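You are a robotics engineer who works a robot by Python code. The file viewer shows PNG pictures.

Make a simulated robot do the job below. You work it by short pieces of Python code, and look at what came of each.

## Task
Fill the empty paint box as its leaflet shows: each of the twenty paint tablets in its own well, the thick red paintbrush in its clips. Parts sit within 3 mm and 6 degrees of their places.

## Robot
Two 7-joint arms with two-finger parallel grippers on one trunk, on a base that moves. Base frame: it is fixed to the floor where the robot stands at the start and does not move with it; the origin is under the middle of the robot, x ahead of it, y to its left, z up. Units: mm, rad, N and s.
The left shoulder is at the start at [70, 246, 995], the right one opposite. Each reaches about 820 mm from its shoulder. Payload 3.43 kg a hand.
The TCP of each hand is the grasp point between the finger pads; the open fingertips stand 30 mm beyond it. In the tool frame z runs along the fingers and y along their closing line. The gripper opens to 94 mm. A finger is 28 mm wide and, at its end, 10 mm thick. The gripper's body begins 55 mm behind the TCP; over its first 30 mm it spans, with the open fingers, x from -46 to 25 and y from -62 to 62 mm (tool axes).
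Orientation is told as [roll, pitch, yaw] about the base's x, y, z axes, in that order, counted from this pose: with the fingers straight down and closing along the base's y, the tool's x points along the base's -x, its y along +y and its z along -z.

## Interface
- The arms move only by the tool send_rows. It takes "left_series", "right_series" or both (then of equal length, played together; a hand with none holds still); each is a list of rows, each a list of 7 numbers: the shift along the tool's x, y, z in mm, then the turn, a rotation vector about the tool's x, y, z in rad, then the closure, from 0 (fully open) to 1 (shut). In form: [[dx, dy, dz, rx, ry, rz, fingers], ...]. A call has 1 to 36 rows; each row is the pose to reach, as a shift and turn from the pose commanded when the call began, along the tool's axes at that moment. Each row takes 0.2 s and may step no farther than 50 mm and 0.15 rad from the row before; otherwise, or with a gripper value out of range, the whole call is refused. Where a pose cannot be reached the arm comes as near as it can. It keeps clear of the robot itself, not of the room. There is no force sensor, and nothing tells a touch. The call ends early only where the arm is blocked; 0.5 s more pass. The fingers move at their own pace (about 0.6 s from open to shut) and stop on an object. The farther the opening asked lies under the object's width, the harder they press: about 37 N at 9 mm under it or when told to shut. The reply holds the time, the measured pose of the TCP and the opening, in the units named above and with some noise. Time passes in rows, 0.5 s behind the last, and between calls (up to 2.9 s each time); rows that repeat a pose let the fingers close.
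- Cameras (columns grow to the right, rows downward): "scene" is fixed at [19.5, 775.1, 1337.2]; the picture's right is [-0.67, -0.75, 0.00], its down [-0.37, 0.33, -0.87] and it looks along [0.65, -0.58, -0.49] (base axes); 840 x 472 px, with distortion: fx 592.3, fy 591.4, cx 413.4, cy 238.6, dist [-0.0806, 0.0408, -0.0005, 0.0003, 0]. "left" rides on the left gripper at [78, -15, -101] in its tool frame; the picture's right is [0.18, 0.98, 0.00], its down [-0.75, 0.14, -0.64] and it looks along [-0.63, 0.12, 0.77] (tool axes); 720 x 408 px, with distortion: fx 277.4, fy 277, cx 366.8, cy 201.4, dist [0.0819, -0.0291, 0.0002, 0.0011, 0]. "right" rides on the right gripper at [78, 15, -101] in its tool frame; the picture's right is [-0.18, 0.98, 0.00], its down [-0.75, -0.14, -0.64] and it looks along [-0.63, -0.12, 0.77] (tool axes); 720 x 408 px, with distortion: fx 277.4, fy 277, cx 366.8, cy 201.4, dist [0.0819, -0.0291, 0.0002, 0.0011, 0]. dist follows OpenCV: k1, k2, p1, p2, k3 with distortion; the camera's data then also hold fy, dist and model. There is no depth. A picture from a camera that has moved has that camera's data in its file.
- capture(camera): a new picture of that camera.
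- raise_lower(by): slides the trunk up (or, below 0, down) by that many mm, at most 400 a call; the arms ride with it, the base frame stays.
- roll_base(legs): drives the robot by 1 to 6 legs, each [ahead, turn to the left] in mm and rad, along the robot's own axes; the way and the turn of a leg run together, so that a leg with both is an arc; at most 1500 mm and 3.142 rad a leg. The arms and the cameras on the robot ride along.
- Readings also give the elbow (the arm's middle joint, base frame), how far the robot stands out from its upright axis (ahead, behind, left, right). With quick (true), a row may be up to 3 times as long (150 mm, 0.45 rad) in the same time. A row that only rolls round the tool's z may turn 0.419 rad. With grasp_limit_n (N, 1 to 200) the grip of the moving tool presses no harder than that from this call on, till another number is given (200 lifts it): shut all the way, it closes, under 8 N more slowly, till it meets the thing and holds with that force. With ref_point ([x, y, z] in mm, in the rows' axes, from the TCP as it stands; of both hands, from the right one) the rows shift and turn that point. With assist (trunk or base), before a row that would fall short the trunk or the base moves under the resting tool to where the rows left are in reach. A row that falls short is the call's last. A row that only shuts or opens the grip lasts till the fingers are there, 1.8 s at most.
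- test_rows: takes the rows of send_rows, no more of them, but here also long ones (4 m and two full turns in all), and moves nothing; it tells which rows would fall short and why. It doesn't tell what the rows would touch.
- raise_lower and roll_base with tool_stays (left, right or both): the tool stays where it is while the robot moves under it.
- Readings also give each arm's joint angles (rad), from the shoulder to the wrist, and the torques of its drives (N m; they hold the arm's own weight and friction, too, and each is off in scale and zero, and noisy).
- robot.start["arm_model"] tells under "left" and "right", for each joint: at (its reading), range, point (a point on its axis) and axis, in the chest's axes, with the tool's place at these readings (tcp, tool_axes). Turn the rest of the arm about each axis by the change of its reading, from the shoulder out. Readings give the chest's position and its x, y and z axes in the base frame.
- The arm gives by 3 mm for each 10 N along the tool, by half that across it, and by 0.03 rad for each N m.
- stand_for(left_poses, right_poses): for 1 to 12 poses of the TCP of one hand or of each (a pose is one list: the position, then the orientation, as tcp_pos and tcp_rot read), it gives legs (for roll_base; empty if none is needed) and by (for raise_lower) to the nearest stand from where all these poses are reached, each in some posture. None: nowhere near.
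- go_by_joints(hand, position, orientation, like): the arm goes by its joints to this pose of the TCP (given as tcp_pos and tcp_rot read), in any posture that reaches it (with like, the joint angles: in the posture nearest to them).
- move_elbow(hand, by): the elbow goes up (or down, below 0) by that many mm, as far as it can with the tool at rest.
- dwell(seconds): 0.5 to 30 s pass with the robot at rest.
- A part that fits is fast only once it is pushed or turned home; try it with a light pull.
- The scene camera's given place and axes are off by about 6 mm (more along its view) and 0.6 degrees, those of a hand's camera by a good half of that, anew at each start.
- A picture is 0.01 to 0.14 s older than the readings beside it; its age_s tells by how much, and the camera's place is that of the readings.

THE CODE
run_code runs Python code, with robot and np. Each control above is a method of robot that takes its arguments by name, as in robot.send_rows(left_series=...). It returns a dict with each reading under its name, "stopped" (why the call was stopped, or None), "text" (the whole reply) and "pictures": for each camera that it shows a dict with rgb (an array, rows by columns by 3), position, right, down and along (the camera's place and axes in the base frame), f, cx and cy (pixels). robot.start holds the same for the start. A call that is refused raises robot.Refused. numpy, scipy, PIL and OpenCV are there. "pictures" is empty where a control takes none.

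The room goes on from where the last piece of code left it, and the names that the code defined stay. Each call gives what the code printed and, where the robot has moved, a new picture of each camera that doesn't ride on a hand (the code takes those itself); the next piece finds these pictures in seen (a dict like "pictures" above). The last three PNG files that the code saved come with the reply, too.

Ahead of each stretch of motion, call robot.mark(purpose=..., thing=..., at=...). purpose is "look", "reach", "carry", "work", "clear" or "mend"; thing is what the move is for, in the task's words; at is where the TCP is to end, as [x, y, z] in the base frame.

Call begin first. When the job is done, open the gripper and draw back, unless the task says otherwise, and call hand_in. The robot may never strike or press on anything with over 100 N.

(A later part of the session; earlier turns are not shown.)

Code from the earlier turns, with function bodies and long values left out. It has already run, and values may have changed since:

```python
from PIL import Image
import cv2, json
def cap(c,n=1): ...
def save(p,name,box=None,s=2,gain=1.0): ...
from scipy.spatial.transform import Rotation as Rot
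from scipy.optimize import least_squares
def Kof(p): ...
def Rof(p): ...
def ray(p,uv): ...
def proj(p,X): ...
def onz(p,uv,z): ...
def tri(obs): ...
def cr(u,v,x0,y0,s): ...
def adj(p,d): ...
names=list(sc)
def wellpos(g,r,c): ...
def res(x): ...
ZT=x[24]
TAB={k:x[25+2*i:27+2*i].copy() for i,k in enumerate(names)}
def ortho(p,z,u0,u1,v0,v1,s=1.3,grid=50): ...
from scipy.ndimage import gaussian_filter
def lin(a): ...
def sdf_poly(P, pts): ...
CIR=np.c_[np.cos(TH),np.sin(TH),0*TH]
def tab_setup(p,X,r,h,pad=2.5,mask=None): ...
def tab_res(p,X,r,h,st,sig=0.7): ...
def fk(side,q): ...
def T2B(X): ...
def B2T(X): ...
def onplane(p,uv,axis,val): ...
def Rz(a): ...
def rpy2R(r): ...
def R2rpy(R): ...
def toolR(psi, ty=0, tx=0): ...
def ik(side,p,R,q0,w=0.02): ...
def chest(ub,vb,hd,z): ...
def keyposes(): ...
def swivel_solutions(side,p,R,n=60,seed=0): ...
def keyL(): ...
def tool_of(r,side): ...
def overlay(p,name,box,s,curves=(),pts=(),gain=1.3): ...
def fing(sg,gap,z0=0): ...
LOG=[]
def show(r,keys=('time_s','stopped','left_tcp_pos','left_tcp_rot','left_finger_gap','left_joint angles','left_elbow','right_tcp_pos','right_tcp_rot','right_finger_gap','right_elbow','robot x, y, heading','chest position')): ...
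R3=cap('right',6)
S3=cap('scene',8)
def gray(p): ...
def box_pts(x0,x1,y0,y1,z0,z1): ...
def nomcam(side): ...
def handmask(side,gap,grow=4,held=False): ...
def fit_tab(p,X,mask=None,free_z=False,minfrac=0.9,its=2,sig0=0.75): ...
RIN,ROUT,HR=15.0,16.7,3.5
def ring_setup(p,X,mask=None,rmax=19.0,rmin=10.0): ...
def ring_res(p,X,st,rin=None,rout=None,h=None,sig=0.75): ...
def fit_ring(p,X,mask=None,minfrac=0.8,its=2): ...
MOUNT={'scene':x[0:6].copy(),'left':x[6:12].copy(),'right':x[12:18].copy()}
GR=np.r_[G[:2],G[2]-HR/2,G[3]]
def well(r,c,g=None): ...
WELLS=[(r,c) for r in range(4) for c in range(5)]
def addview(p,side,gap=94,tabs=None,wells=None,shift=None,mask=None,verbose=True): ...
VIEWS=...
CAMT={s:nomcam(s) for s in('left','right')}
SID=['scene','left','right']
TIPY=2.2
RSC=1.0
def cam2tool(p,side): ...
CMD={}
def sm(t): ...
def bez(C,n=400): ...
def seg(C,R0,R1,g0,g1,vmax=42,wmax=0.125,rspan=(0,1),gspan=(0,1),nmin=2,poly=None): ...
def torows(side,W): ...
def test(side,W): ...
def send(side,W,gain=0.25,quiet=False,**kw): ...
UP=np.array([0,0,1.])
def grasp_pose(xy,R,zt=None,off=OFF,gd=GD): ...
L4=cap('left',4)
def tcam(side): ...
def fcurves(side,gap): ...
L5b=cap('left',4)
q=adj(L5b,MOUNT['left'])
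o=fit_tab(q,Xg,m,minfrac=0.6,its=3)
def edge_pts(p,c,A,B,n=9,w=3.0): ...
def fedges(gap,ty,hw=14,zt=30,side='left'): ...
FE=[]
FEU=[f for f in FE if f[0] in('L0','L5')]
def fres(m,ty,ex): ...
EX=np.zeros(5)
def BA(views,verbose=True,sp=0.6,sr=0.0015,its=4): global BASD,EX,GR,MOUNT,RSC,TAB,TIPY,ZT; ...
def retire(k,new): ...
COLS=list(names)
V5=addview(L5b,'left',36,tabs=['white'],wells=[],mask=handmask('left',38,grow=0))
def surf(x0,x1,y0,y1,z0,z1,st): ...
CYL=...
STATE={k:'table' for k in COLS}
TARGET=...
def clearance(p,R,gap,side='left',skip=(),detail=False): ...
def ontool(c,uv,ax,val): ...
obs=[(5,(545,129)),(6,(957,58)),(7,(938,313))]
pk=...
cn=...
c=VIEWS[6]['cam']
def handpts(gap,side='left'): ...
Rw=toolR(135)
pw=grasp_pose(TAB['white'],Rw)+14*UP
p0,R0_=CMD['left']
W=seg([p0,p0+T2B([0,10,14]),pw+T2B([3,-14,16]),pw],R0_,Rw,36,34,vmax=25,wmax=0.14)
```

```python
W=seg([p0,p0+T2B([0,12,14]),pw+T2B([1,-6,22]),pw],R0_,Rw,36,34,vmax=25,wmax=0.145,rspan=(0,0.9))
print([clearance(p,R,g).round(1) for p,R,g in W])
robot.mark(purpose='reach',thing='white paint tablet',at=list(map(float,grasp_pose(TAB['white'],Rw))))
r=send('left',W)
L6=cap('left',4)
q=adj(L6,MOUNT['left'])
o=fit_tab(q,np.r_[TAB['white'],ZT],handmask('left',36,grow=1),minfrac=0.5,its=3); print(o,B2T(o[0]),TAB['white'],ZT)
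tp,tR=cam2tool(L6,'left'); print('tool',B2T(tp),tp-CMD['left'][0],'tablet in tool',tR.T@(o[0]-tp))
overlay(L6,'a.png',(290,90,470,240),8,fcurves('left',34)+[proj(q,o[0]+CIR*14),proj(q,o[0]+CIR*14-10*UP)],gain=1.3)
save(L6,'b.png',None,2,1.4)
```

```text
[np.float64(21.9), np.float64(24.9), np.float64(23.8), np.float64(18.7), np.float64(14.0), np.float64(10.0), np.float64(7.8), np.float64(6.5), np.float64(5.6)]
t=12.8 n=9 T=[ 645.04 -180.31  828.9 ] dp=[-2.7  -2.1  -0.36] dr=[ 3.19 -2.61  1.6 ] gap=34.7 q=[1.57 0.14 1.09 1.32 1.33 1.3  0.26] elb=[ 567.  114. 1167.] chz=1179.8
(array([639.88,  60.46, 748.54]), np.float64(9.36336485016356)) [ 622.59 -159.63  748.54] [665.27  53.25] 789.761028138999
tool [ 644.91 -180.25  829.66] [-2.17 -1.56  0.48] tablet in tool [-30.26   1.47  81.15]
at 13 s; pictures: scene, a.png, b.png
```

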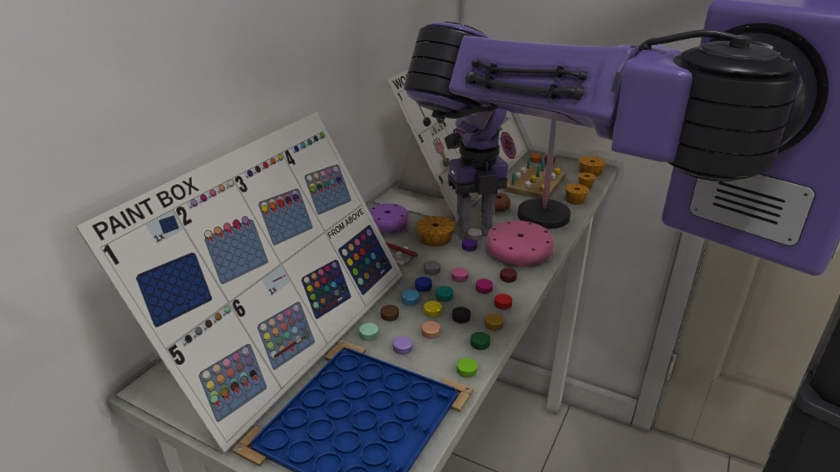

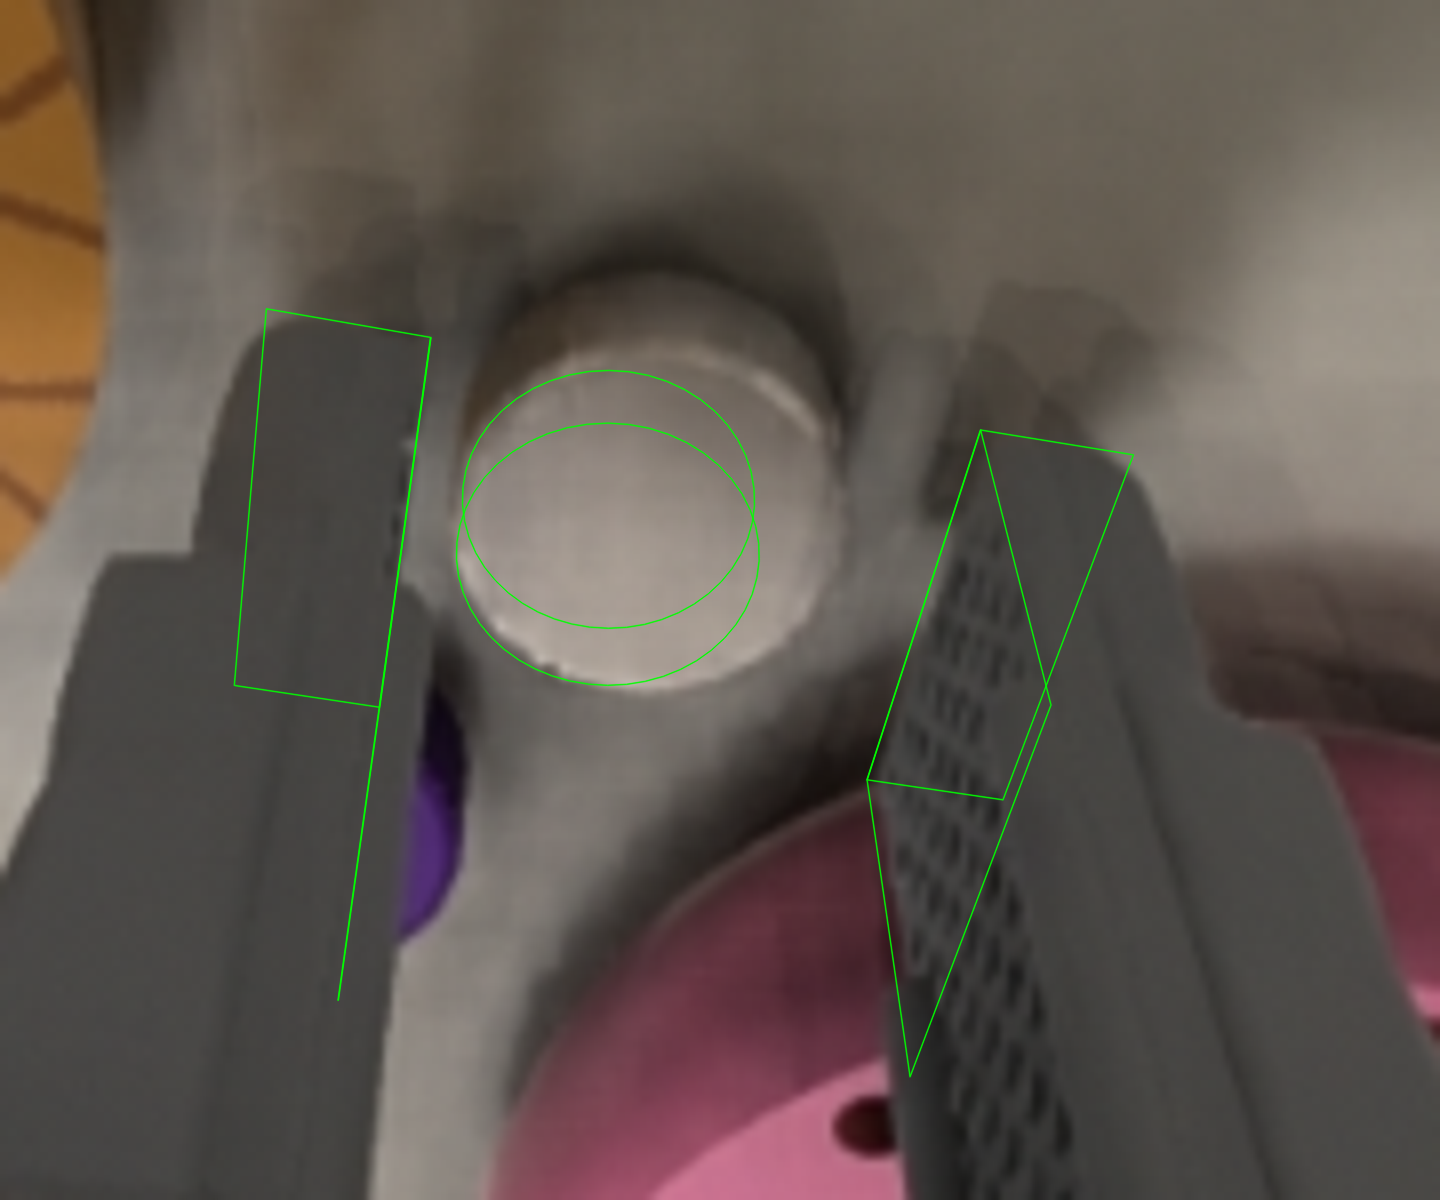

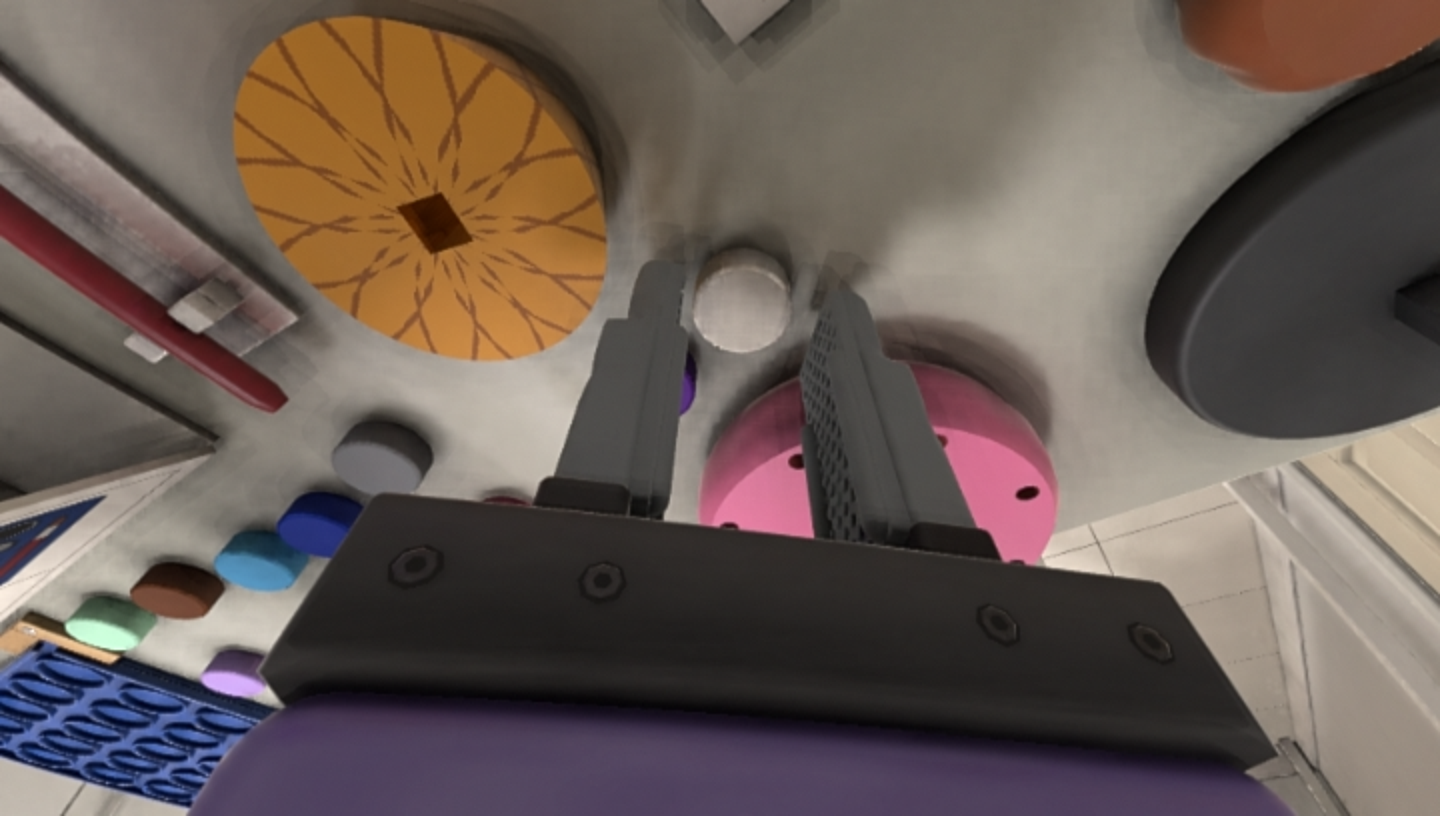

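```python
def silhouette(c,X,ax=UP,r=14.0,h=10.0,fil=0.8,n=72):
    ax=np.array(ax,float); e1=np.cross(ax,[0.3,1,0.01]); e1/=np.linalg.norm(e1); e2=np.cross(ax,e1)
    t=np.linspace(0,2*np.pi,n,endpoint=False); C=np.outer(np.cos(t),e1)+np.outer(np.sin(t),e2)
    a=fil*0.3
    return proj(c,np.r_[X+C*(r-a)-ax*a,X+C*r-ax*fil,X+C*r-ax*(h-fil),X+C*(r-a)-ax*(h-a)])
def outline_edges(p,c,X,ax=UP,mask=None,w=3.0,n=64,**kw):
    S=silhouette(c,X,ax,**kw); h=cv2.convexHull((S*100).astype(np.float32),returnPoints=False).ravel(); Q=S[h]; Q=np.r_[Q,Q[:1]]
    s=np.r_[0,np.cumsum(np.linalg.norm(np.diff(Q,axis=0),axis=1))]; f=lambda t:np.c_[np.interp(t%s[-1],s,Q[:,0]),np.interp(t%s[-1],s,Q[:,1])]
    t=np.linspace(0,s[-1],n,endpoint=False); Pn=f(t); T=f(t+1)-f(t-1); T/=np.linalg.norm(T,axis=1)[:,None]; N=np.c_[T[:,1],-T[:,0]]
    N*=np.sign(np.sum((Pn-Pn.mean(0))*N,1))[:,None]
    ss=np.arange(-w,w+.01,.2); XY=Pn[:,None]+ss[None,:,None]*N[:,None]
    H,Wd=p['rgb'].shape[:2]; ok=(XY[...,0].min(1)>1)&(XY[...,0].max(1)<Wd-2)&(XY[...,1].min(1)>1)&(XY[...,1].max(1)<H-2)
    if mask is not None: ok&=mask[np.clip(XY[...,1].round().astype(int),0,H-1),np.clip(XY[...,0].round().astype(int),0,Wd-1)].all(1)
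    im=p['rgb'].astype(np.float32)
    pr=np.mean([cv2.remap(im,(XY[...,0]+k*T[:,None,0]).astype(np.float32),(XY[...,1]+k*T[:,None,1]).astype(np.float32),cv2.INTER_CUBIC) for k in(-.8,0,.8)],0)
    g=np.linalg.norm(np.gradient(gaussian_filter(pr,(0,1.5,0)),axis=1),axis=2)/0.2
    gi=g*np.exp(-(ss/(1.3*w))**2); i=gi.argmax(1); ok&=(i>1)&(i<len(ss)-2)
    ww=np.clip(g-0.6*g[np.arange(n),i][:,None],0,None)*(np.abs(ss[None]-ss[i][:,None])<1.3); o=(ww*ss).sum(1)/(ww.sum(1)+1e-9)
    return (Pn+o[:,None]*N)[ok],g[np.arange(n),i][ok]
def fit_outline(p,c,X,ax=UP,mask=None,sz=None,ws=(4,2.5,1.8),**kw):
    """free along the horizontal plane (normal ax); sz = prior sd along ax (None: fixed)"""
    X0=np.array(X,float); X=X0.copy(); ax=np.array(ax,float)
    for w in ws:
        E,g=outline_edges(p,c,X,ax,mask,w,**kw)
        if len(E)<10: return None
        wt=np.minimum(g/np.median(g),1.0)
        f=lambda y:np.r_[sdf_poly(silhouette(c,y,ax,**kw),E)*wt/0.3,(y-X0)@ax/(sz or 0.01)]
        s=least_squares(lambda d:f(X+d),np.zeros(3),loss='cauchy',f_scale=1.5 if w<3 else 4,diff_step=None,max_nfev=20); X=X+s.x
    d=sdf_poly(silhouette(c,X,ax,**kw),E)
    return X,float(np.median(np.abs(d))),len(E),E
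m=handmask('left',35,grow=0)
for sz in(None,3):
    o=fit_outline(L6,q,onz(q,cr(648,525,290,90,8),ZT)[0],mask=m,sz=sz); print(o[:3],B2T(o[0]),tR.T@(o[0]-tp))
oo=fit_outline(L6,q,np.r_[TAB['grey'],ZT],mask=m,sz=3); print(oo[:3],TAB['grey'])
S=silhouette(q,o[0]); 
overlay(L6,'a.png',(320,100,430,200),12,[S[cv2.convexHull((S*100).astype(np.float32),returnPoints=False).ravel()]],o[3],gain=1.3)
print(LOG[-1]['text'])
```

```text
(array([665.98,  50.33, 789.76]), 0.35135761721922165, 64) [ 643.73 -178.    789.76] [-2.38 -0.62 39.9 ]
(array([667.17,  50.02, 791.66]), 0.22807433402241717, 64) [ 644.73 -178.7   791.66] [-1.17 -0.85 38.  ]
(array([638.46, 185.4 , 792.56]), 0.4003991901670396, 53) [637.79 188.64]
time_s: 12.8
left_tcp_pos: [668.0, 48.6, 828.9]
left_tcp_rot: [-0.004, 0.001, 2.703]
left_finger_gap: 34.7
left_joint angles: [1.571, 0.143, 1.087, 1.323, 1.332, 1.304, 0.264]
left_joint torques: [17.24, -0.76, 7.08, -1.7, 0.06, -0.01, -0.03]
left_elbow: [495.0, 299.4, 1166.8]
right_tcp_pos: [556.1, -147.0, 1234.6]
right_tcp_rot: [0.002, -0.001, 0.085]
right_finger_gap: 94.0
right_joint angles: [2.96, 0.691, 0.73, 1.96, -0.03, -1.873, 1.395]
right_joint torques: [11.6, -2.4, 5.4, -7.06, -0.02, 0.08, -0.07]
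right_elbow: [327.2, -395.5, 1410.3]
left joints allow a turn about the tool's z of: [3.142, -2.793]
trunk travel left (down, up): [-760.0, 80.0]
robot x, y, heading: [158.5, 10.6, 0.083]
stands out: [610.0, 272.0, 337.0, 494.0]
chest position: [160.8, 6.9, 1179.8]
chest axes: [[0.9964, 0.0843, -0.0001], [-0.0843, 0.9964, 0.0001], [0.0001, -0.0001, 1.0]]
at 13 s; pictures: a.png
```

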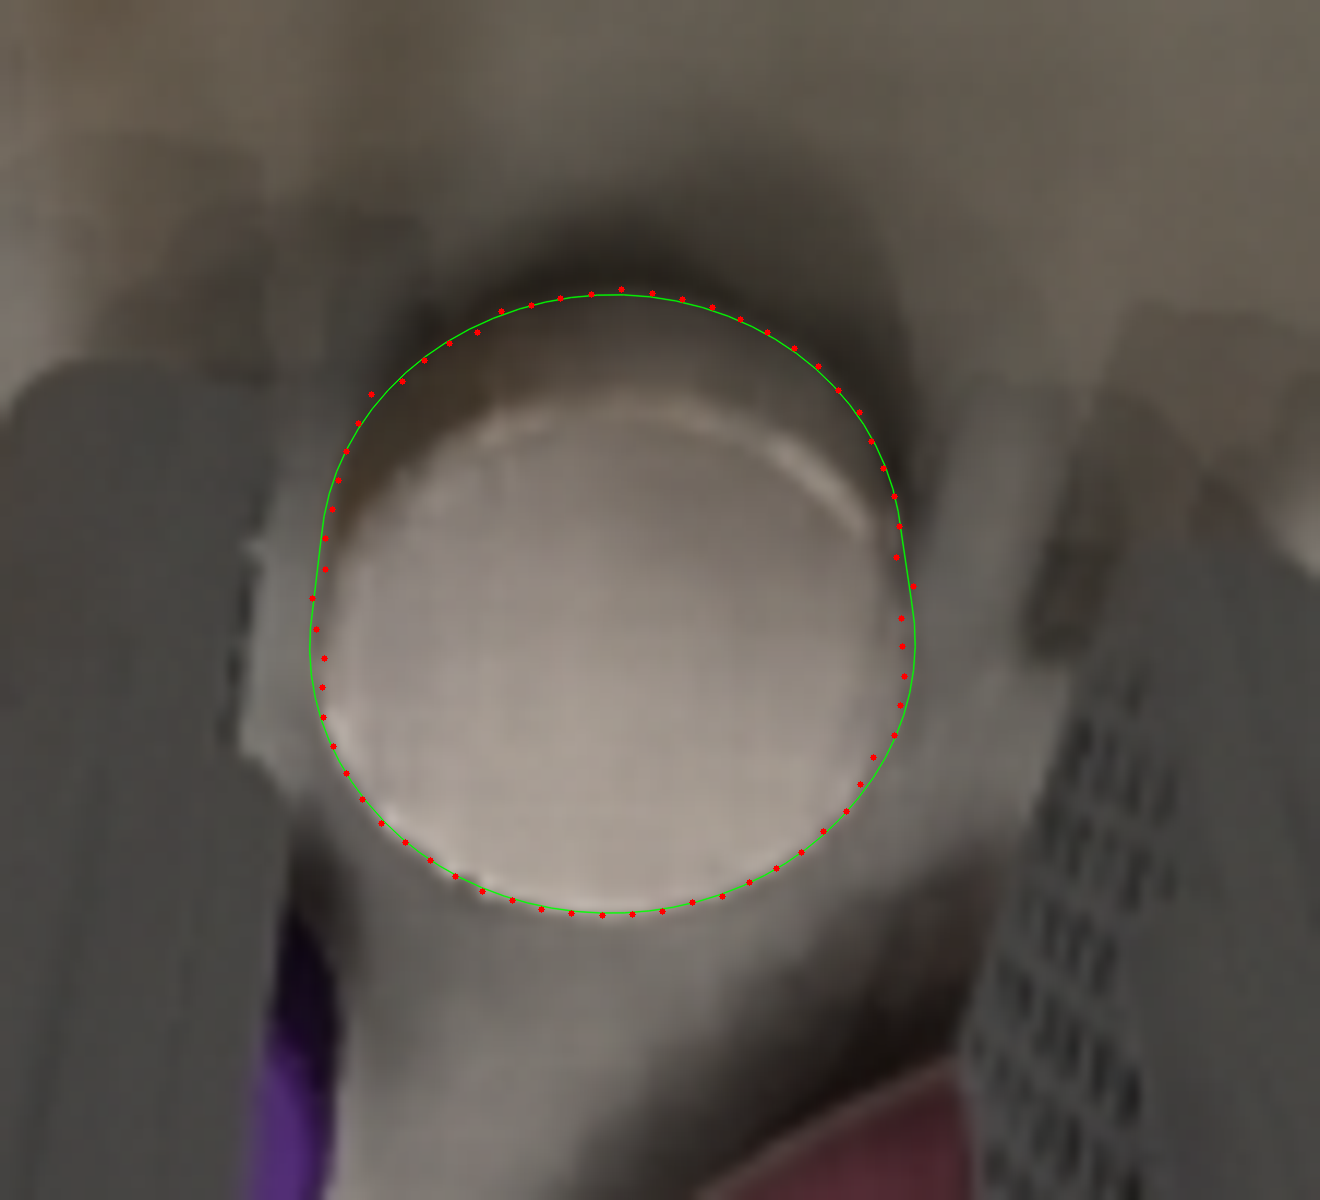

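```python
def addview2(p,side,gap,tabs=(),wells=(),init=None,mask=None,nmin=30):
    q=adj(p,MOUNT[side]); mask=handmask(side,gap+1,grow=1) if mask is None and side!='scene' else mask
    V=dict(p=p,side=side,tab={},well={},d=np.zeros(6))
    for k in tabs:
        X0=np.r_[TAB[k],ZT] if not init or k not in init else init[k]
        cc=(X0-q['position'])@Rof(q).T
        if cc[2]<50 or abs(cc[0]/cc[2])>1.2 or abs(cc[1]/cc[2])>0.72: continue
        o=fit_outline(p,q,X0,mask=mask,sz=8)
        if o is None or o[2]<nmin or o[1]>0.45: continue
        V['tab'][k]=(proj(q,o[0])[0],np.linalg.norm(o[0]-q['position']),o[1])
        print(k,o[0]-X0,round(o[1],2),o[2])
    return V
V6=addview2(L6,'left',34.7,tabs=['white','grey','dblue','lblue','brown','mint','lavender'],init={'white':o[0]})
V4=addview2(L4,'left',36.2,tabs=['white0','violet','grey','dblue','teal','pink'])
V5=addview2(L5b,'left',36.2,tabs=['white'],mask=handmask('left',38,grow=0))
print({k:v[:2] for k,v in VIEWS[7]['tab'].items()}); print({k:v[:2] for k,v in V4['tab'].items()})
VIEWS[7]=V4; VIEWS[8]=V5 if V5['tab'] else VIEWS[8]; VIEWS.append(V6); BA(VIEWS)
print(B2T([*TAB['white'],0]))
for v in VIEWS[-3:]:
    for k in v['tab']: print(k,proj(v['cam'],np.r_[TAB[k],ZT])[0]-v['tab'][k][0],round(np.linalg.norm(np.r_[TAB[k],ZT]-v['cam']['position'])-v['tab'][k][1],1))
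```

```text
white [ 0.01 -0.    0.02] 0.22 64
grey [ 0.54 -3.03  2.55] 0.35 52
brown [  8.23 -19.27   9.28] 0.14 43
mint [ 1.53 -2.91  2.09] 0.33 64
white0 [ -1.8    5.32 -13.66] 0.28 64
violet [ 0.17 -1.04  2.95] 0.08 64
grey [ 1.64 -6.39  6.95] 0.16 64
dblue [ 0.1  -1.14  1.63] 0.07 47
pink [  5.43 -11.26  12.54] 0.08 31
white [ 0.45 -1.69  1.96] 0.33 47
{'violet': (array([379.79, 171.85]), np.float64(312.45860187924484)), 'grey': (array([358.14, 234.24]), np.float64(368.3276862584246)), 'white0': (array([361.46,  77.79]), np.float64(274.0250526260788))}
{'white0': (array([361.35,  79.07]), np.float64(284.30380344840967)), 'violet': (array([379.87, 171.8 ]), np.float64(308.46271250911445)), 'grey': (array([358.28, 234.08]), np.float64(366.8331353900625)), 'dblue': (array([365.69, 257.95]), np.float64(412.07777681414325)), 'pink': (array([396.96, 232.75]), np.float64(358.91678884096785))}
scene [-4.73 -1.09  2.86 13.75 -0.49 -3.92] sd [1.37 1.18 0.96 1.05 1.33 1.4 ]
left [-2.75 -2.15  4.14  1.31  0.45 -3.28] sd [0.19 0.37 0.52 1.38 1.15 0.75]
right [ 0.03  1.91  0.14 -1.74 -0.34  3.18] sd [0.89 1.27 1.08 2.08 1.73 1.52]
grid [462.08 490.27 784.33] 0.3437 ZT 790.45 tipy 0.43 rsc 1.0019 EX [ 0.2   0.25 -0.48 -0.24 -0.06] sd [0.61 0.52 0.7  0.   0.72 0.19 0.  ]
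fing [ 0.03 -0.41  0.57 -0.08  0.42  0.06  0.25  0.2  -0.73 -0.1  -0.36]
right 0.77 [-0.15  0.03 -0.04  0.01  0.86 -0.08]
left 1.32 [ 0.17 -0.16 -0.5   0.2   0.1  -0.64]
left 0.66 [-0.5  -0.87  0.18 -0.9   0.6  -0.01]
left 1.46 [-1.15  0.18  0.45 -0.13 -0.02 -0.02]
[ 644.54 -177.18    0.  ]
white0 [ 0.14 -0.3 ] -14.7
violet [-0.03  0.01] 3.1
grey [0.05 0.11] 9.7
dblue [0.04 0.05] 2.1
pink [-0.23  0.13] 17.9
white [-0.1  -0.14] 0.5
white [-0.01  0.11] 1.1
grey [-0.08 -0.05] 2.5
brown [-0.57 -0.15] 21.4
mint [0.53 0.12] 2.4
at 13 s; pictures: none, as the robot has not moved
```

```python
GD=4.7
q=adj(L6,MOUNT['left']); o=fit_outline(L6,q,np.r_[TAB['white'],ZT],mask=m); Xw=o[0]
tgt=grasp_pose(Xw,Rw); err=tp-CMD['left'][0]; print('err',err)
tgt_c=tgt-0.45*err*[1,1,0]
p0,R0_=CMD['left']
W=seg([p0,tgt_c+9*UP,tgt_c],R0_,Rw,34,34,vmax=8,nmin=3)
print([clearance(p,R,g,skip=['white']).round(1) for p,R,g in W])
r=send('left',W)
L7=cap('left',3); q=adj(L7,MOUNT['left']); tp,tR=cam2tool(L7,'left')
o=fit_outline(L7,q,Xw,mask=m,sz=3); print(o[:3],'in tool',tR.T@(o[0]-tp),'tool-tgt',tp-tgt)
o=fit_outline(L7,q,Xw,mask=m); print(o[:3],'in tool',tR.T@(o[0]-tp),Xw)
def hull(S): return S[cv2.convexHull((S*100).astype(np.float32),returnPoints=False).ravel()]
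overlay(L7,'a.png',(310,100,450,210),10,[hull(silhouette(q,o[0]))]+fcurves('left',34.7),o[3],gain=1.6)
```

```text
err [-2.17 -1.56  0.48]
[np.float64(6.6), np.float64(6.8), np.float64(6.0)]
t=13.9 n=3 T=[ 650.04 -184.13  816.1 ] dp=[ 1.13 -1.61  0.15] dr=[ 3.19 -2.61  0.6 ] gap=34.7 q=[1.54 0.12 1.08 1.27 1.33 1.29 0.25] elb=[ 565.  106. 1156.] chz=1179.8
(array([667.66,  50.21, 791.97]), 0.14660919426840735, 60) in tool [-4.95 -1.44 24.32] tool-tgt [-0.39 -0.86  0.34]
(array([666.59,  50.41, 790.45]), 0.42740445956181894, 61) in tool [-6.   -1.16 25.84] [666.47  50.17 790.45]
at 14 s; pictures: scene, a.png
```

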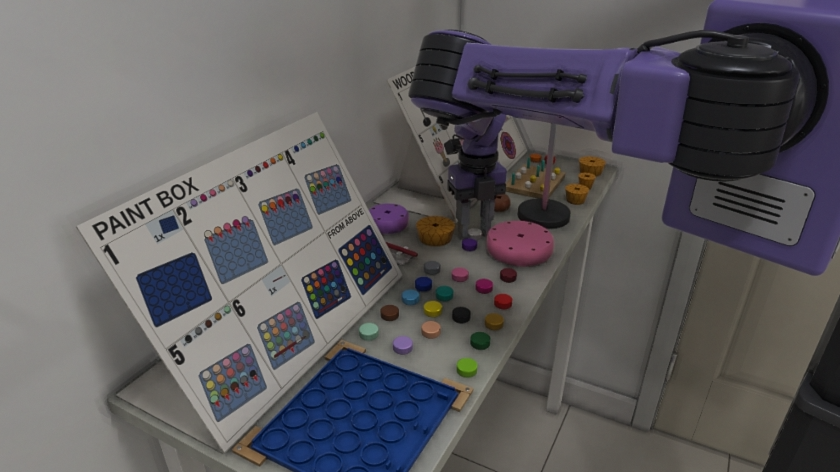

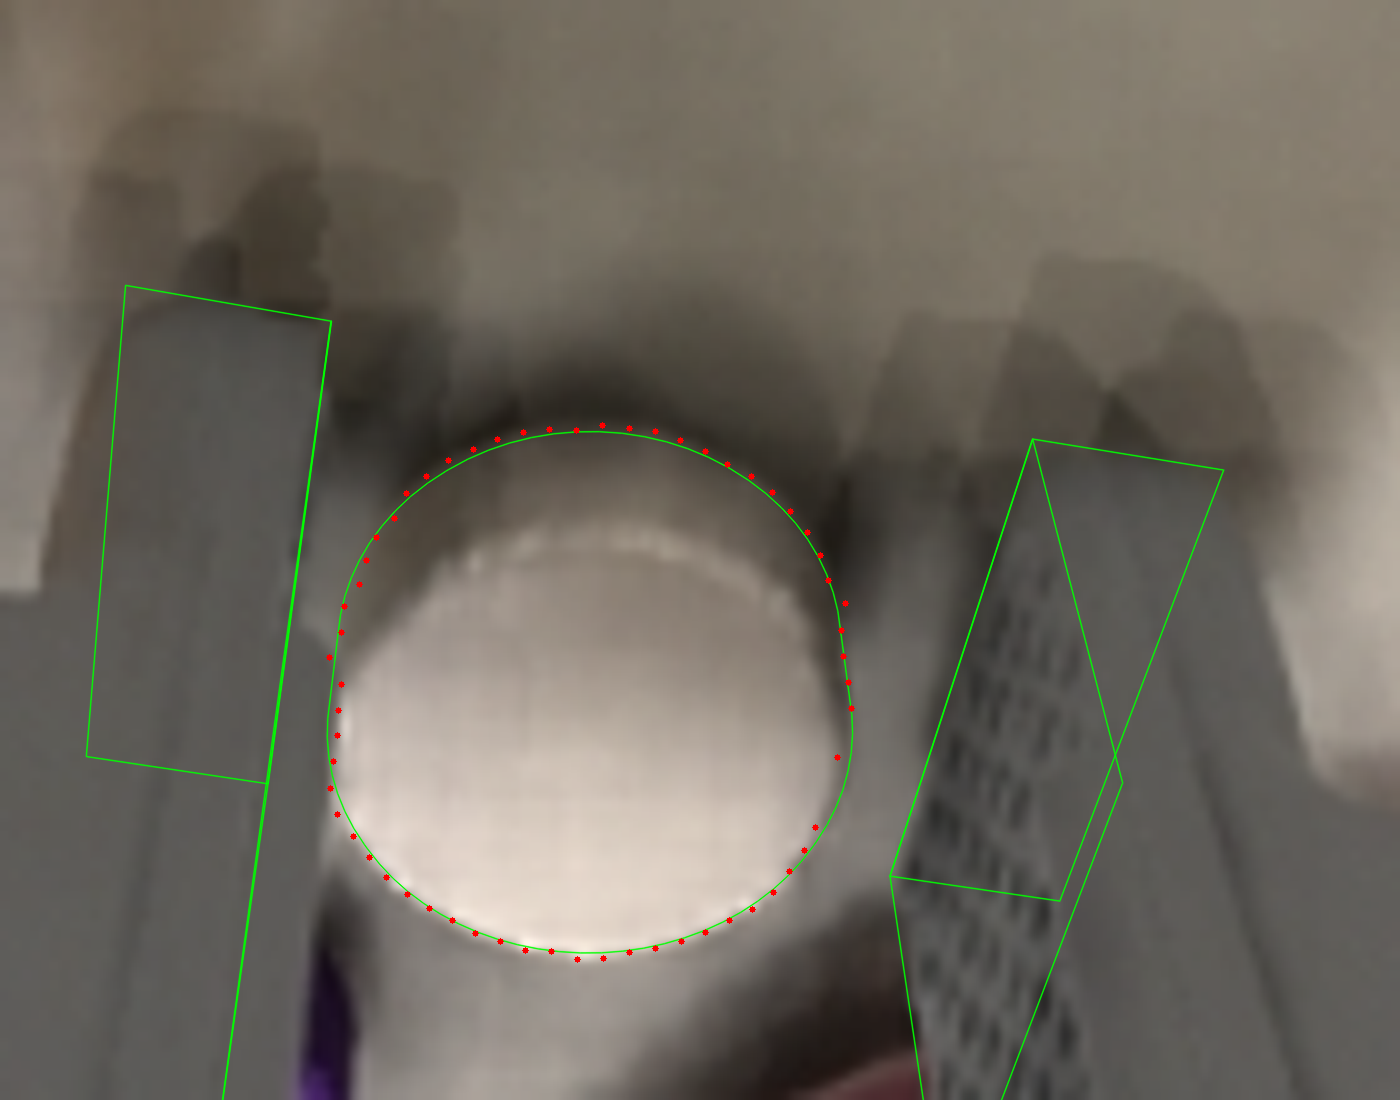

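```python
p0,R0_=CMD['left']
r=send('left',[(p0,R0_,19)],grasp_limit_n=15,gain=0.1)
L8=cap('left',3); q=adj(L8,MOUNT['left']); tp,tR=cam2tool(L8,'left')
m=handmask('left',29,grow=0)
o=fit_outline(L8,q,Xw,mask=m); print(o[:3],'in tool',tR.T@(o[0]-tp),Xw)
overlay(L8,'a.png',(310,100,450,210),10,[hull(silhouette(q,o[0]))]+fcurves('left',r['left_finger_gap']),o[3],gain=1.6)
```

```text
t=14.9 n=1 T=[ 650.16 -184.39  816.  ] dp=[ 1.05 -1.41  0.01] dr=[ 3.25 -0.15  0.45] gap=26.6 q=[1.54 0.12 1.08 1.27 1.33 1.29 0.25] elb=[ 564.  106. 1156.] chz=1179.8
(array([666.33,  49.06, 790.45]), 0.45577506386629807, 50) in tool [-5.95  0.09 25.68] [666.47  50.17 790.45]
at 15 s; pictures: scene, a.png
```

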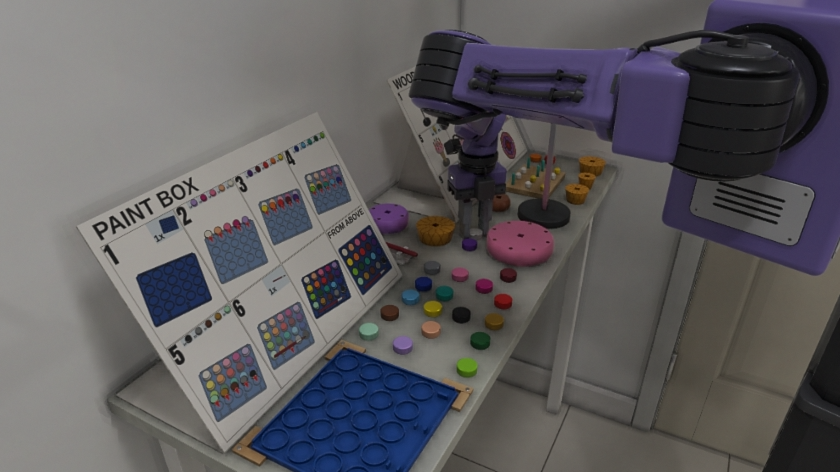

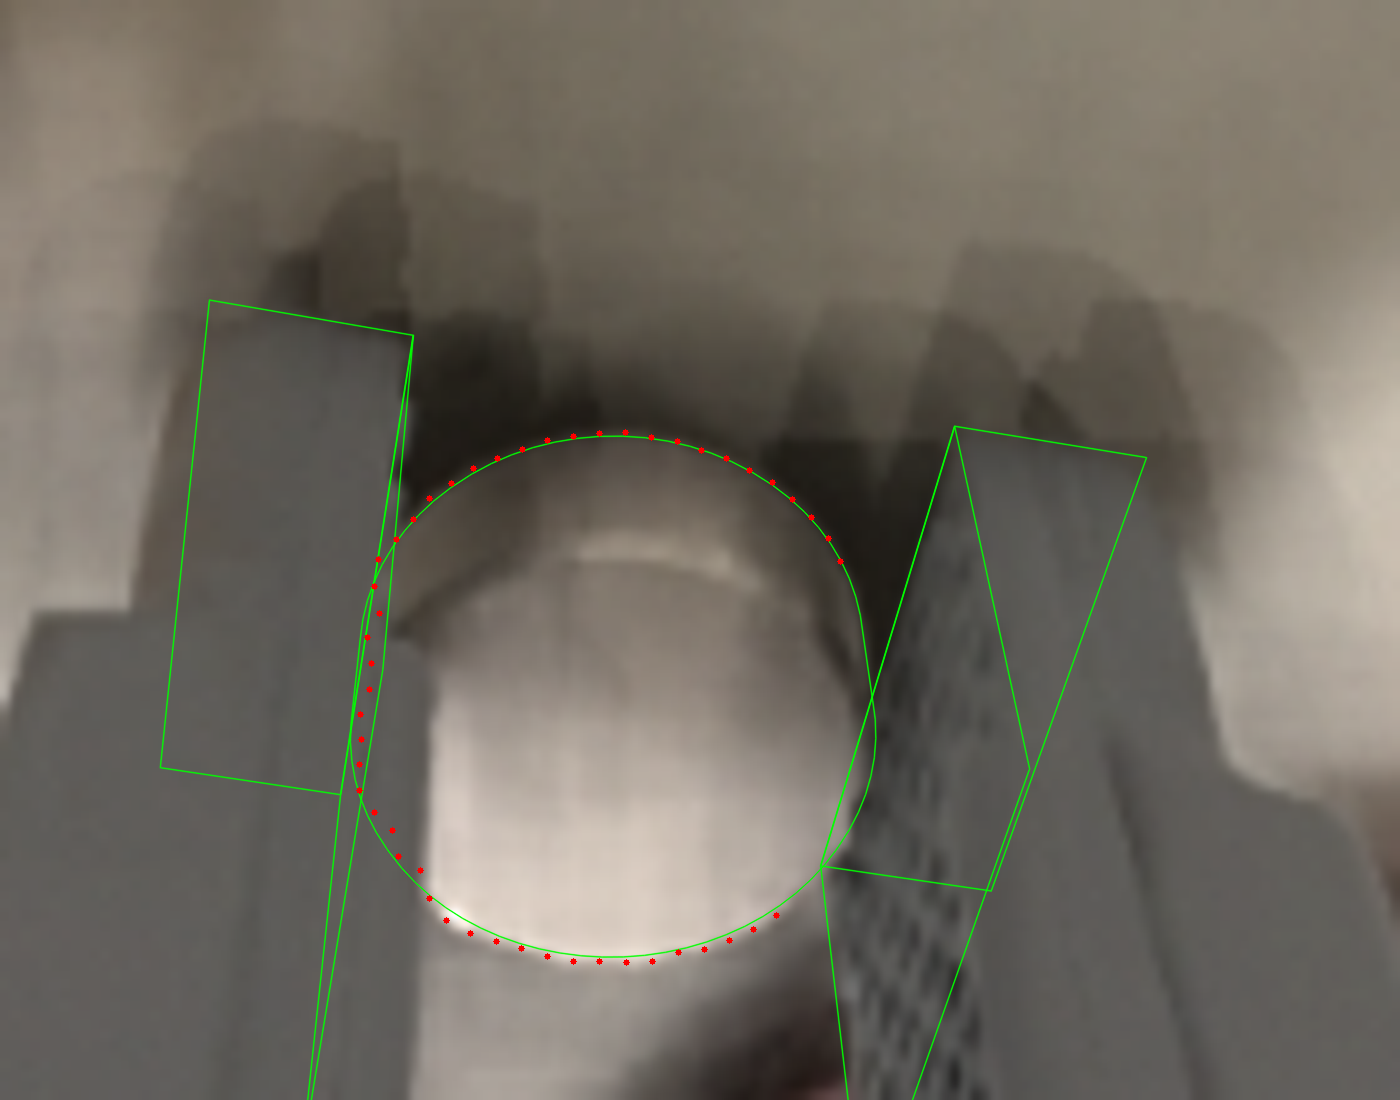

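```python
def handmask(side,gap,grow=2):
    c=tcam(side); m=np.zeros((408,720),np.uint8); g=gap/2
    for sg in(1,-1):
        for b in [box_pts(-14,14,sg*g,sg*(g+10.3),1,30.2),box_pts(-14.2,14.2,sg*(g-2.2),sg*(g+15.8),-55,2.5)]:
            cv2.fillConvexPoly(m,cv2.convexHull(np.round(proj(c,b)).astype(np.int32)),1)
    poly=[(100,290),(190,245),(585,288),(640,380),(650,408),(90,408)] if side=='left' else [(125,335),(170,265),(555,217),(612,290),(690,408),(88,408)]
    cv2.fillPoly(m,[np.array(poly,np.int32)],1)
    return cv2.dilate(m,np.ones((2*grow+1,2*grow+1),np.uint8))==0
HELD=np.array([-5.95,0.0,25.7]); STATE['white']='hand'
RP=toolR(45)
def place_pose(k,h,held=None,R=None):
    R=RP if R is None else R; held=HELD if held is None else held
    return well(*TARGET[k])+(10+h)*UP-R@held
ph=place_pose('white',14)
p0,R0_=CMD['left']
W=seg([p0,p0+70*UP,p0+T2B([-20,10,120]),ph+T2B([-25,-60,90]),ph+50*UP,ph],R0_,RP,19,19,vmax=45,wmax=0.14,rspan=(0.08,0.7))
for p,R,g in W: print(B2T(p),clearance(p,R,27,detail=True))
test('left',W)
```

```text
[ 649.54 -182.68  826.  ] [('cone', 10.6), ('pinkscoop', 10.6), ('violet', 12.7)]
[ 648.72 -180.49  841.13] [('pinkscoop', 9.1), ('cone', 10.6), ('violet', 22.9)]
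[ 646.94 -171.5   858.9 ] [('pinkscoop', 18.1), ('cone', 22.6), ('violet', 38.6)]
[ 644.69 -152.92  874.38] [('pinkscoop', 33.2), ('cone', 37.2), ('violet', 53.9)]
[ 642.63 -127.38  885.9 ] [('pinkscoop', 46.6), ('cone', 48.8), ('violet', 65.4)]
[640.9  -97.26 894.33] [('pinkscoop', 58.9), ('cone', 60.2), ('violet', 74.5)]
[639.54 -63.85 900.48] [('pinkscoop', 76.6), ('cone', 76.9), ('brushstand', 78.9)]
[638.53 -27.98 904.81] [('leaf1', 78.4), ('brushstand', 82.4), ('pink', 84.3)]
[637.89   9.64 907.62] [('leaf1', 77.7), ('teal', 87.2), ('dblue', 87.2)]
[637.59  48.42 909.1 ] [('leaf1', 77.4), ('yellow', 88.6), ('lblue', 88.7)]
[637.64  87.76 909.35] [('leaf1', 76.7), ('lblue', 88.9), ('brown', 88.9)]
[638.03 127.09 908.45] [('leaf1', 75.5), ('brown', 88.0), ('lavender', 88.1)]
[638.76 165.84 906.46] [('leaf1', 73.8), ('lavender', 86.0), ('mint', 86.0)]
[639.82 203.43 903.39] [('leaf1', 71.5), ('mint', 83.8), ('lavender', 87.1)]
[641.2  239.31 899.22] [('leaf1', 68.6), ('mint', 89.8), ('lavender', 94.2)]
[642.89 272.85 893.91] [('leaf1', 64.7), ('mint', 105.1), ('lavender', 108.9)]
[644.85 303.43 887.34] [('leaf1', 59.7), ('mint', 124.5), ('lavender', 128.1)]
[647.05 330.3  879.3 ] [('leaf1', 53.8), ('mint', 144.1), ('lavender', 147.6)]
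[649.42 352.45 869.4 ] [('leaf1', 46.8), ('mint', 161.0), ('lavender', 164.7)]
[651.72 368.2  857.19] [('leaf1', 38.7), ('mint', 172.9), ('lavender', 176.8)]
[653.26 375.49 843.94] [('leaf1', 30.7), ('lavender', 172.9), ('mint', 177.8)]
[653.63 376.69 834.03] [('leaf1', 25.4), ('lavender', 165.5), ('mint', 177.9)]
22 rows: every row is in reach
at 15 s; pictures: scene
```

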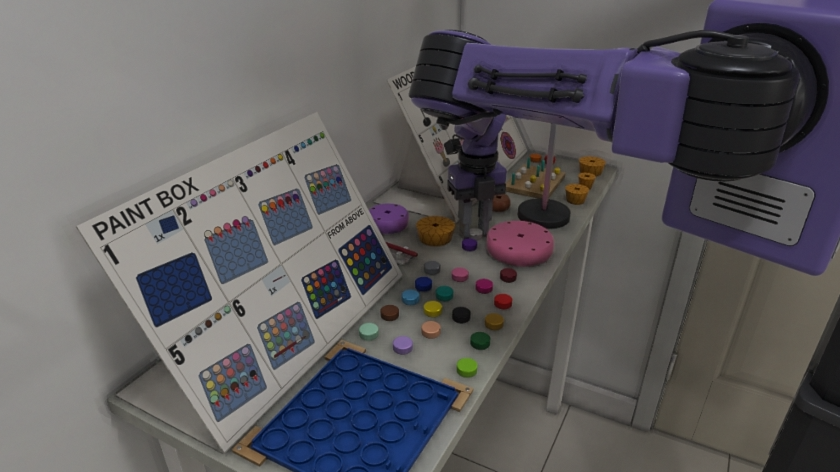

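```python
robot.mark(purpose='carry',thing='white paint tablet',at=list(map(float,place_pose('white',0))))
r=send('left',W)
L9=cap('left',6); S9=cap('scene',4); q=adj(L9,MOUNT['left']); tp,tR=cam2tool(L9,'left'); print('tool-cmd',tp-W[-1][0],Rot.from_matrix(tR@RP.T).as_rotvec()*1e3)
m=handmask('left',27,grow=1)
o=fit_outline(L9,tcam('left'),HELD,ax=[0,0,-1],mask=m); print(o[:3])
overlay(L9,'a.png',(290,60,470,210),8,[hull(silhouette(tcam('left'),o[0],[0,0,-1]))]+[proj(q,well(*k)+CIR*RIN+HR*UP) for k in WELLS[:7]],o[3],gain=1.6)
save(L9,'b.png',None,2,1.5)
```

```text
t=19.8 n=22 T=[655.38 378.02 833.  ] dp=[ 1.2   1.85 -1.03] dr=[-3.09 -1.86  0.4 ] gap=26.6 q=[ 2.39  1.8   0.44  1.73  0.9   1.53 -2.49] elb=[ 342.  449. 1123.] chz=1179.8
tool-cmd [ 0.17  2.08 -0.46] [-3.31 -1.35  0.46]
(array([-6.01,  0.05, 25.7 ]), 0.18932545088739516, 34)
at 20 s; pictures: scene, a.png, b.png
```

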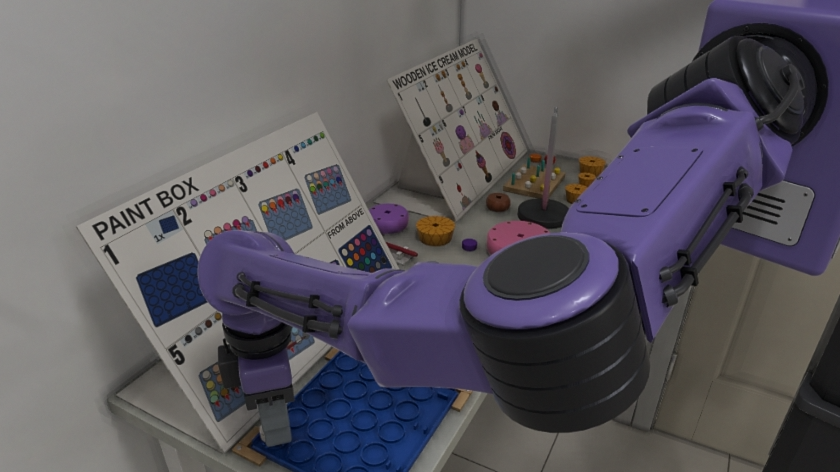

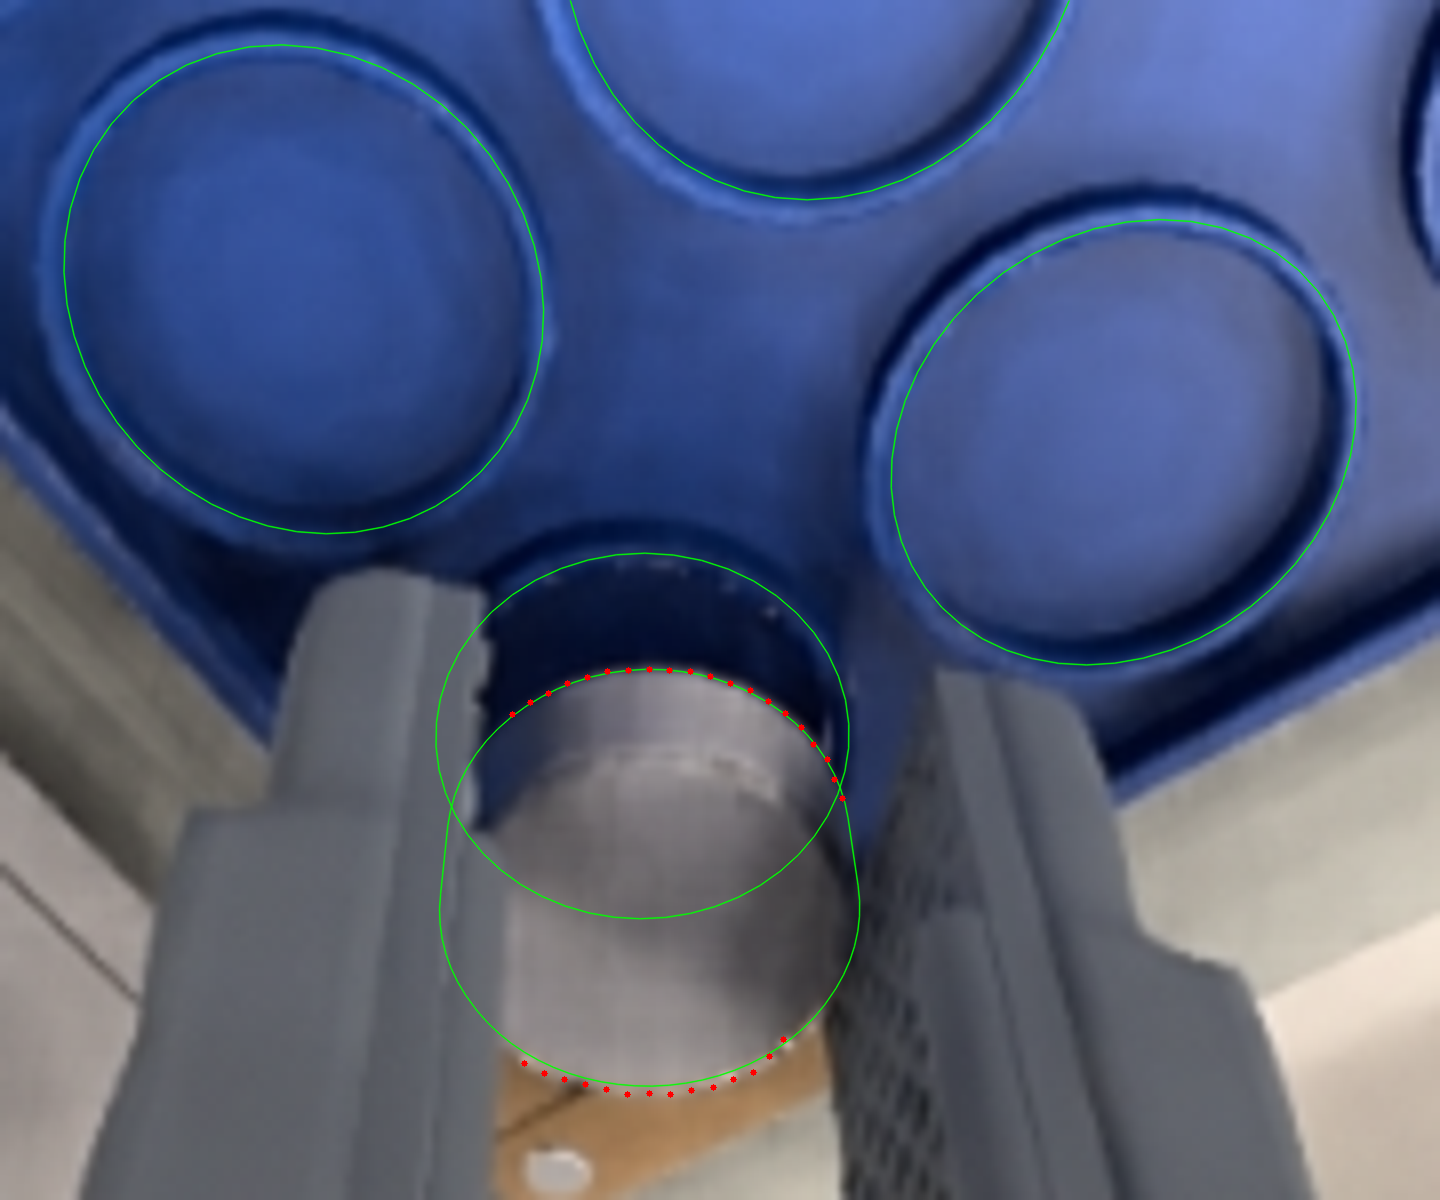

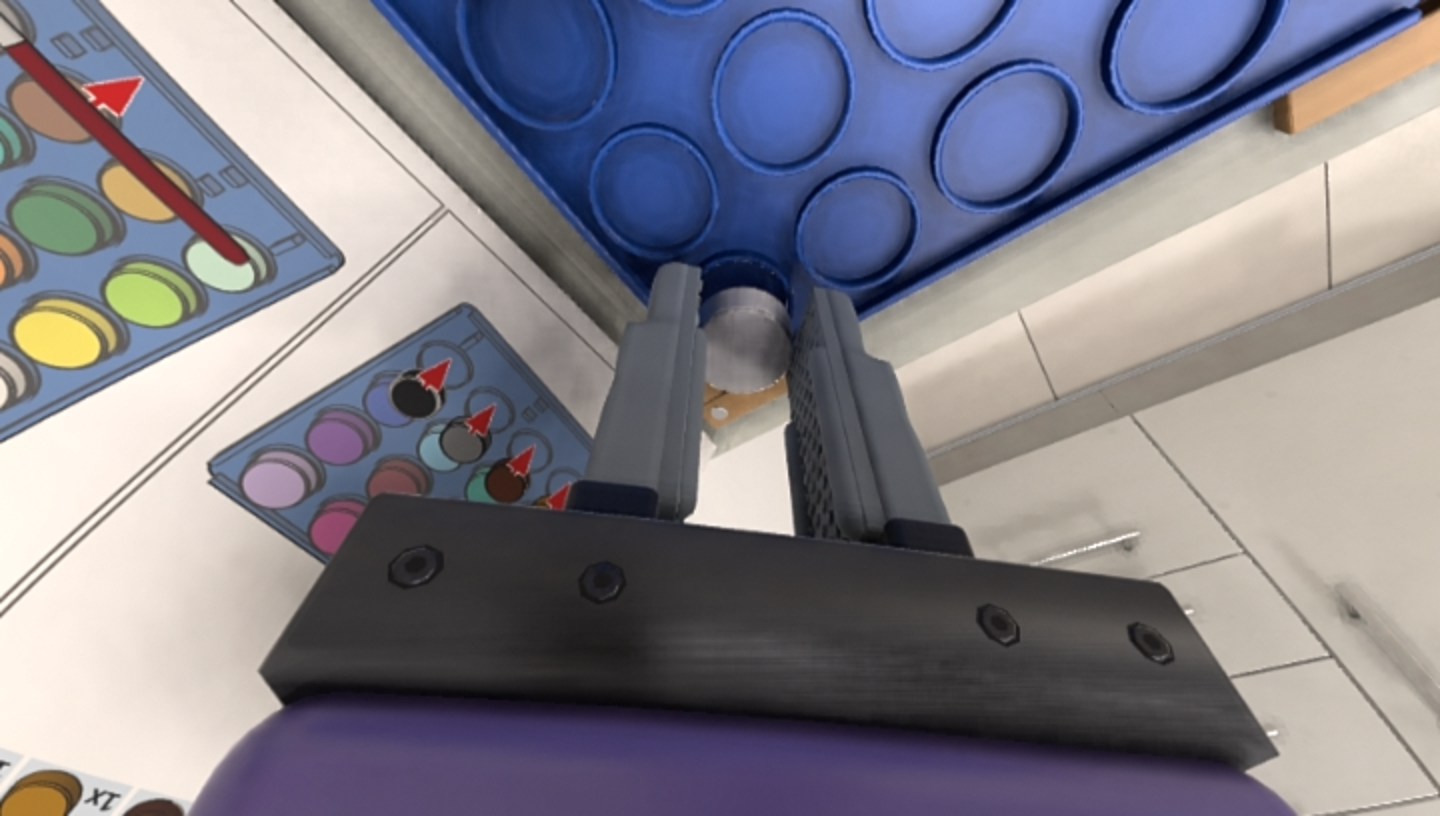

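```python
m=handmask('left',27,grow=3)
out={}
for k in [(0,1),(1,0),(1,1),(2,0),(0,2),(2,1),(3,0)]:
    X=well(*k); y=np.array([0,0,RIN,ROUT,HR,0.7])
    for it in range(2):
        st=ring_setup(L9|{kk:q[kk] for kk in('position','right','down','along')},X+[y[0],y[1],0],m,rmax=18.5,rmin=11.5)
        s=least_squares(lambda y:ring_res(q,X+[y[0],y[1],0],st,y[2],y[3],y[4],y[5]),y,method='lm',max_nfev=200); y=s.x
    out[k]=y; print(k,y,round(st[3],2),np.sqrt(np.mean(s.fun**2)).round(1))
# profile across the left wall and far wall, drawn as ortho strips
Image.fromarray(ortho(q,GR[2],520,700,280,440,s=7,grid=10)).save('a.png')
save(L9,'b.png',(440,30,600,170),9,1.6)
```

```text
(0, 1) [ 0.19 -0.5  15.16 15.47  5.19  1.11] 0.97 6.5
(1, 0) [ 0.85 -0.8  15.05 15.63  5.21  0.9 ] 0.94 8.7
(1, 1) [ 0.81 -0.59 14.83 15.63  6.24  0.87] 1.0 8.3
(2, 0) [ 1.09 -0.46 14.96 15.87  4.86  0.85] 1.0 12.2
(0, 2) [ 1.18  0.14 15.06 16.47  1.83  1.08] 1.0 6.9
(2, 1) [ 1.22 -0.52 15.04 15.99  5.47  0.86] 1.0 8.7
(3, 0) [ 1.19 -0.37 14.94 15.91  4.79  1.04] 1.0 13.8
at 20 s; pictures: a.png, b.png
```

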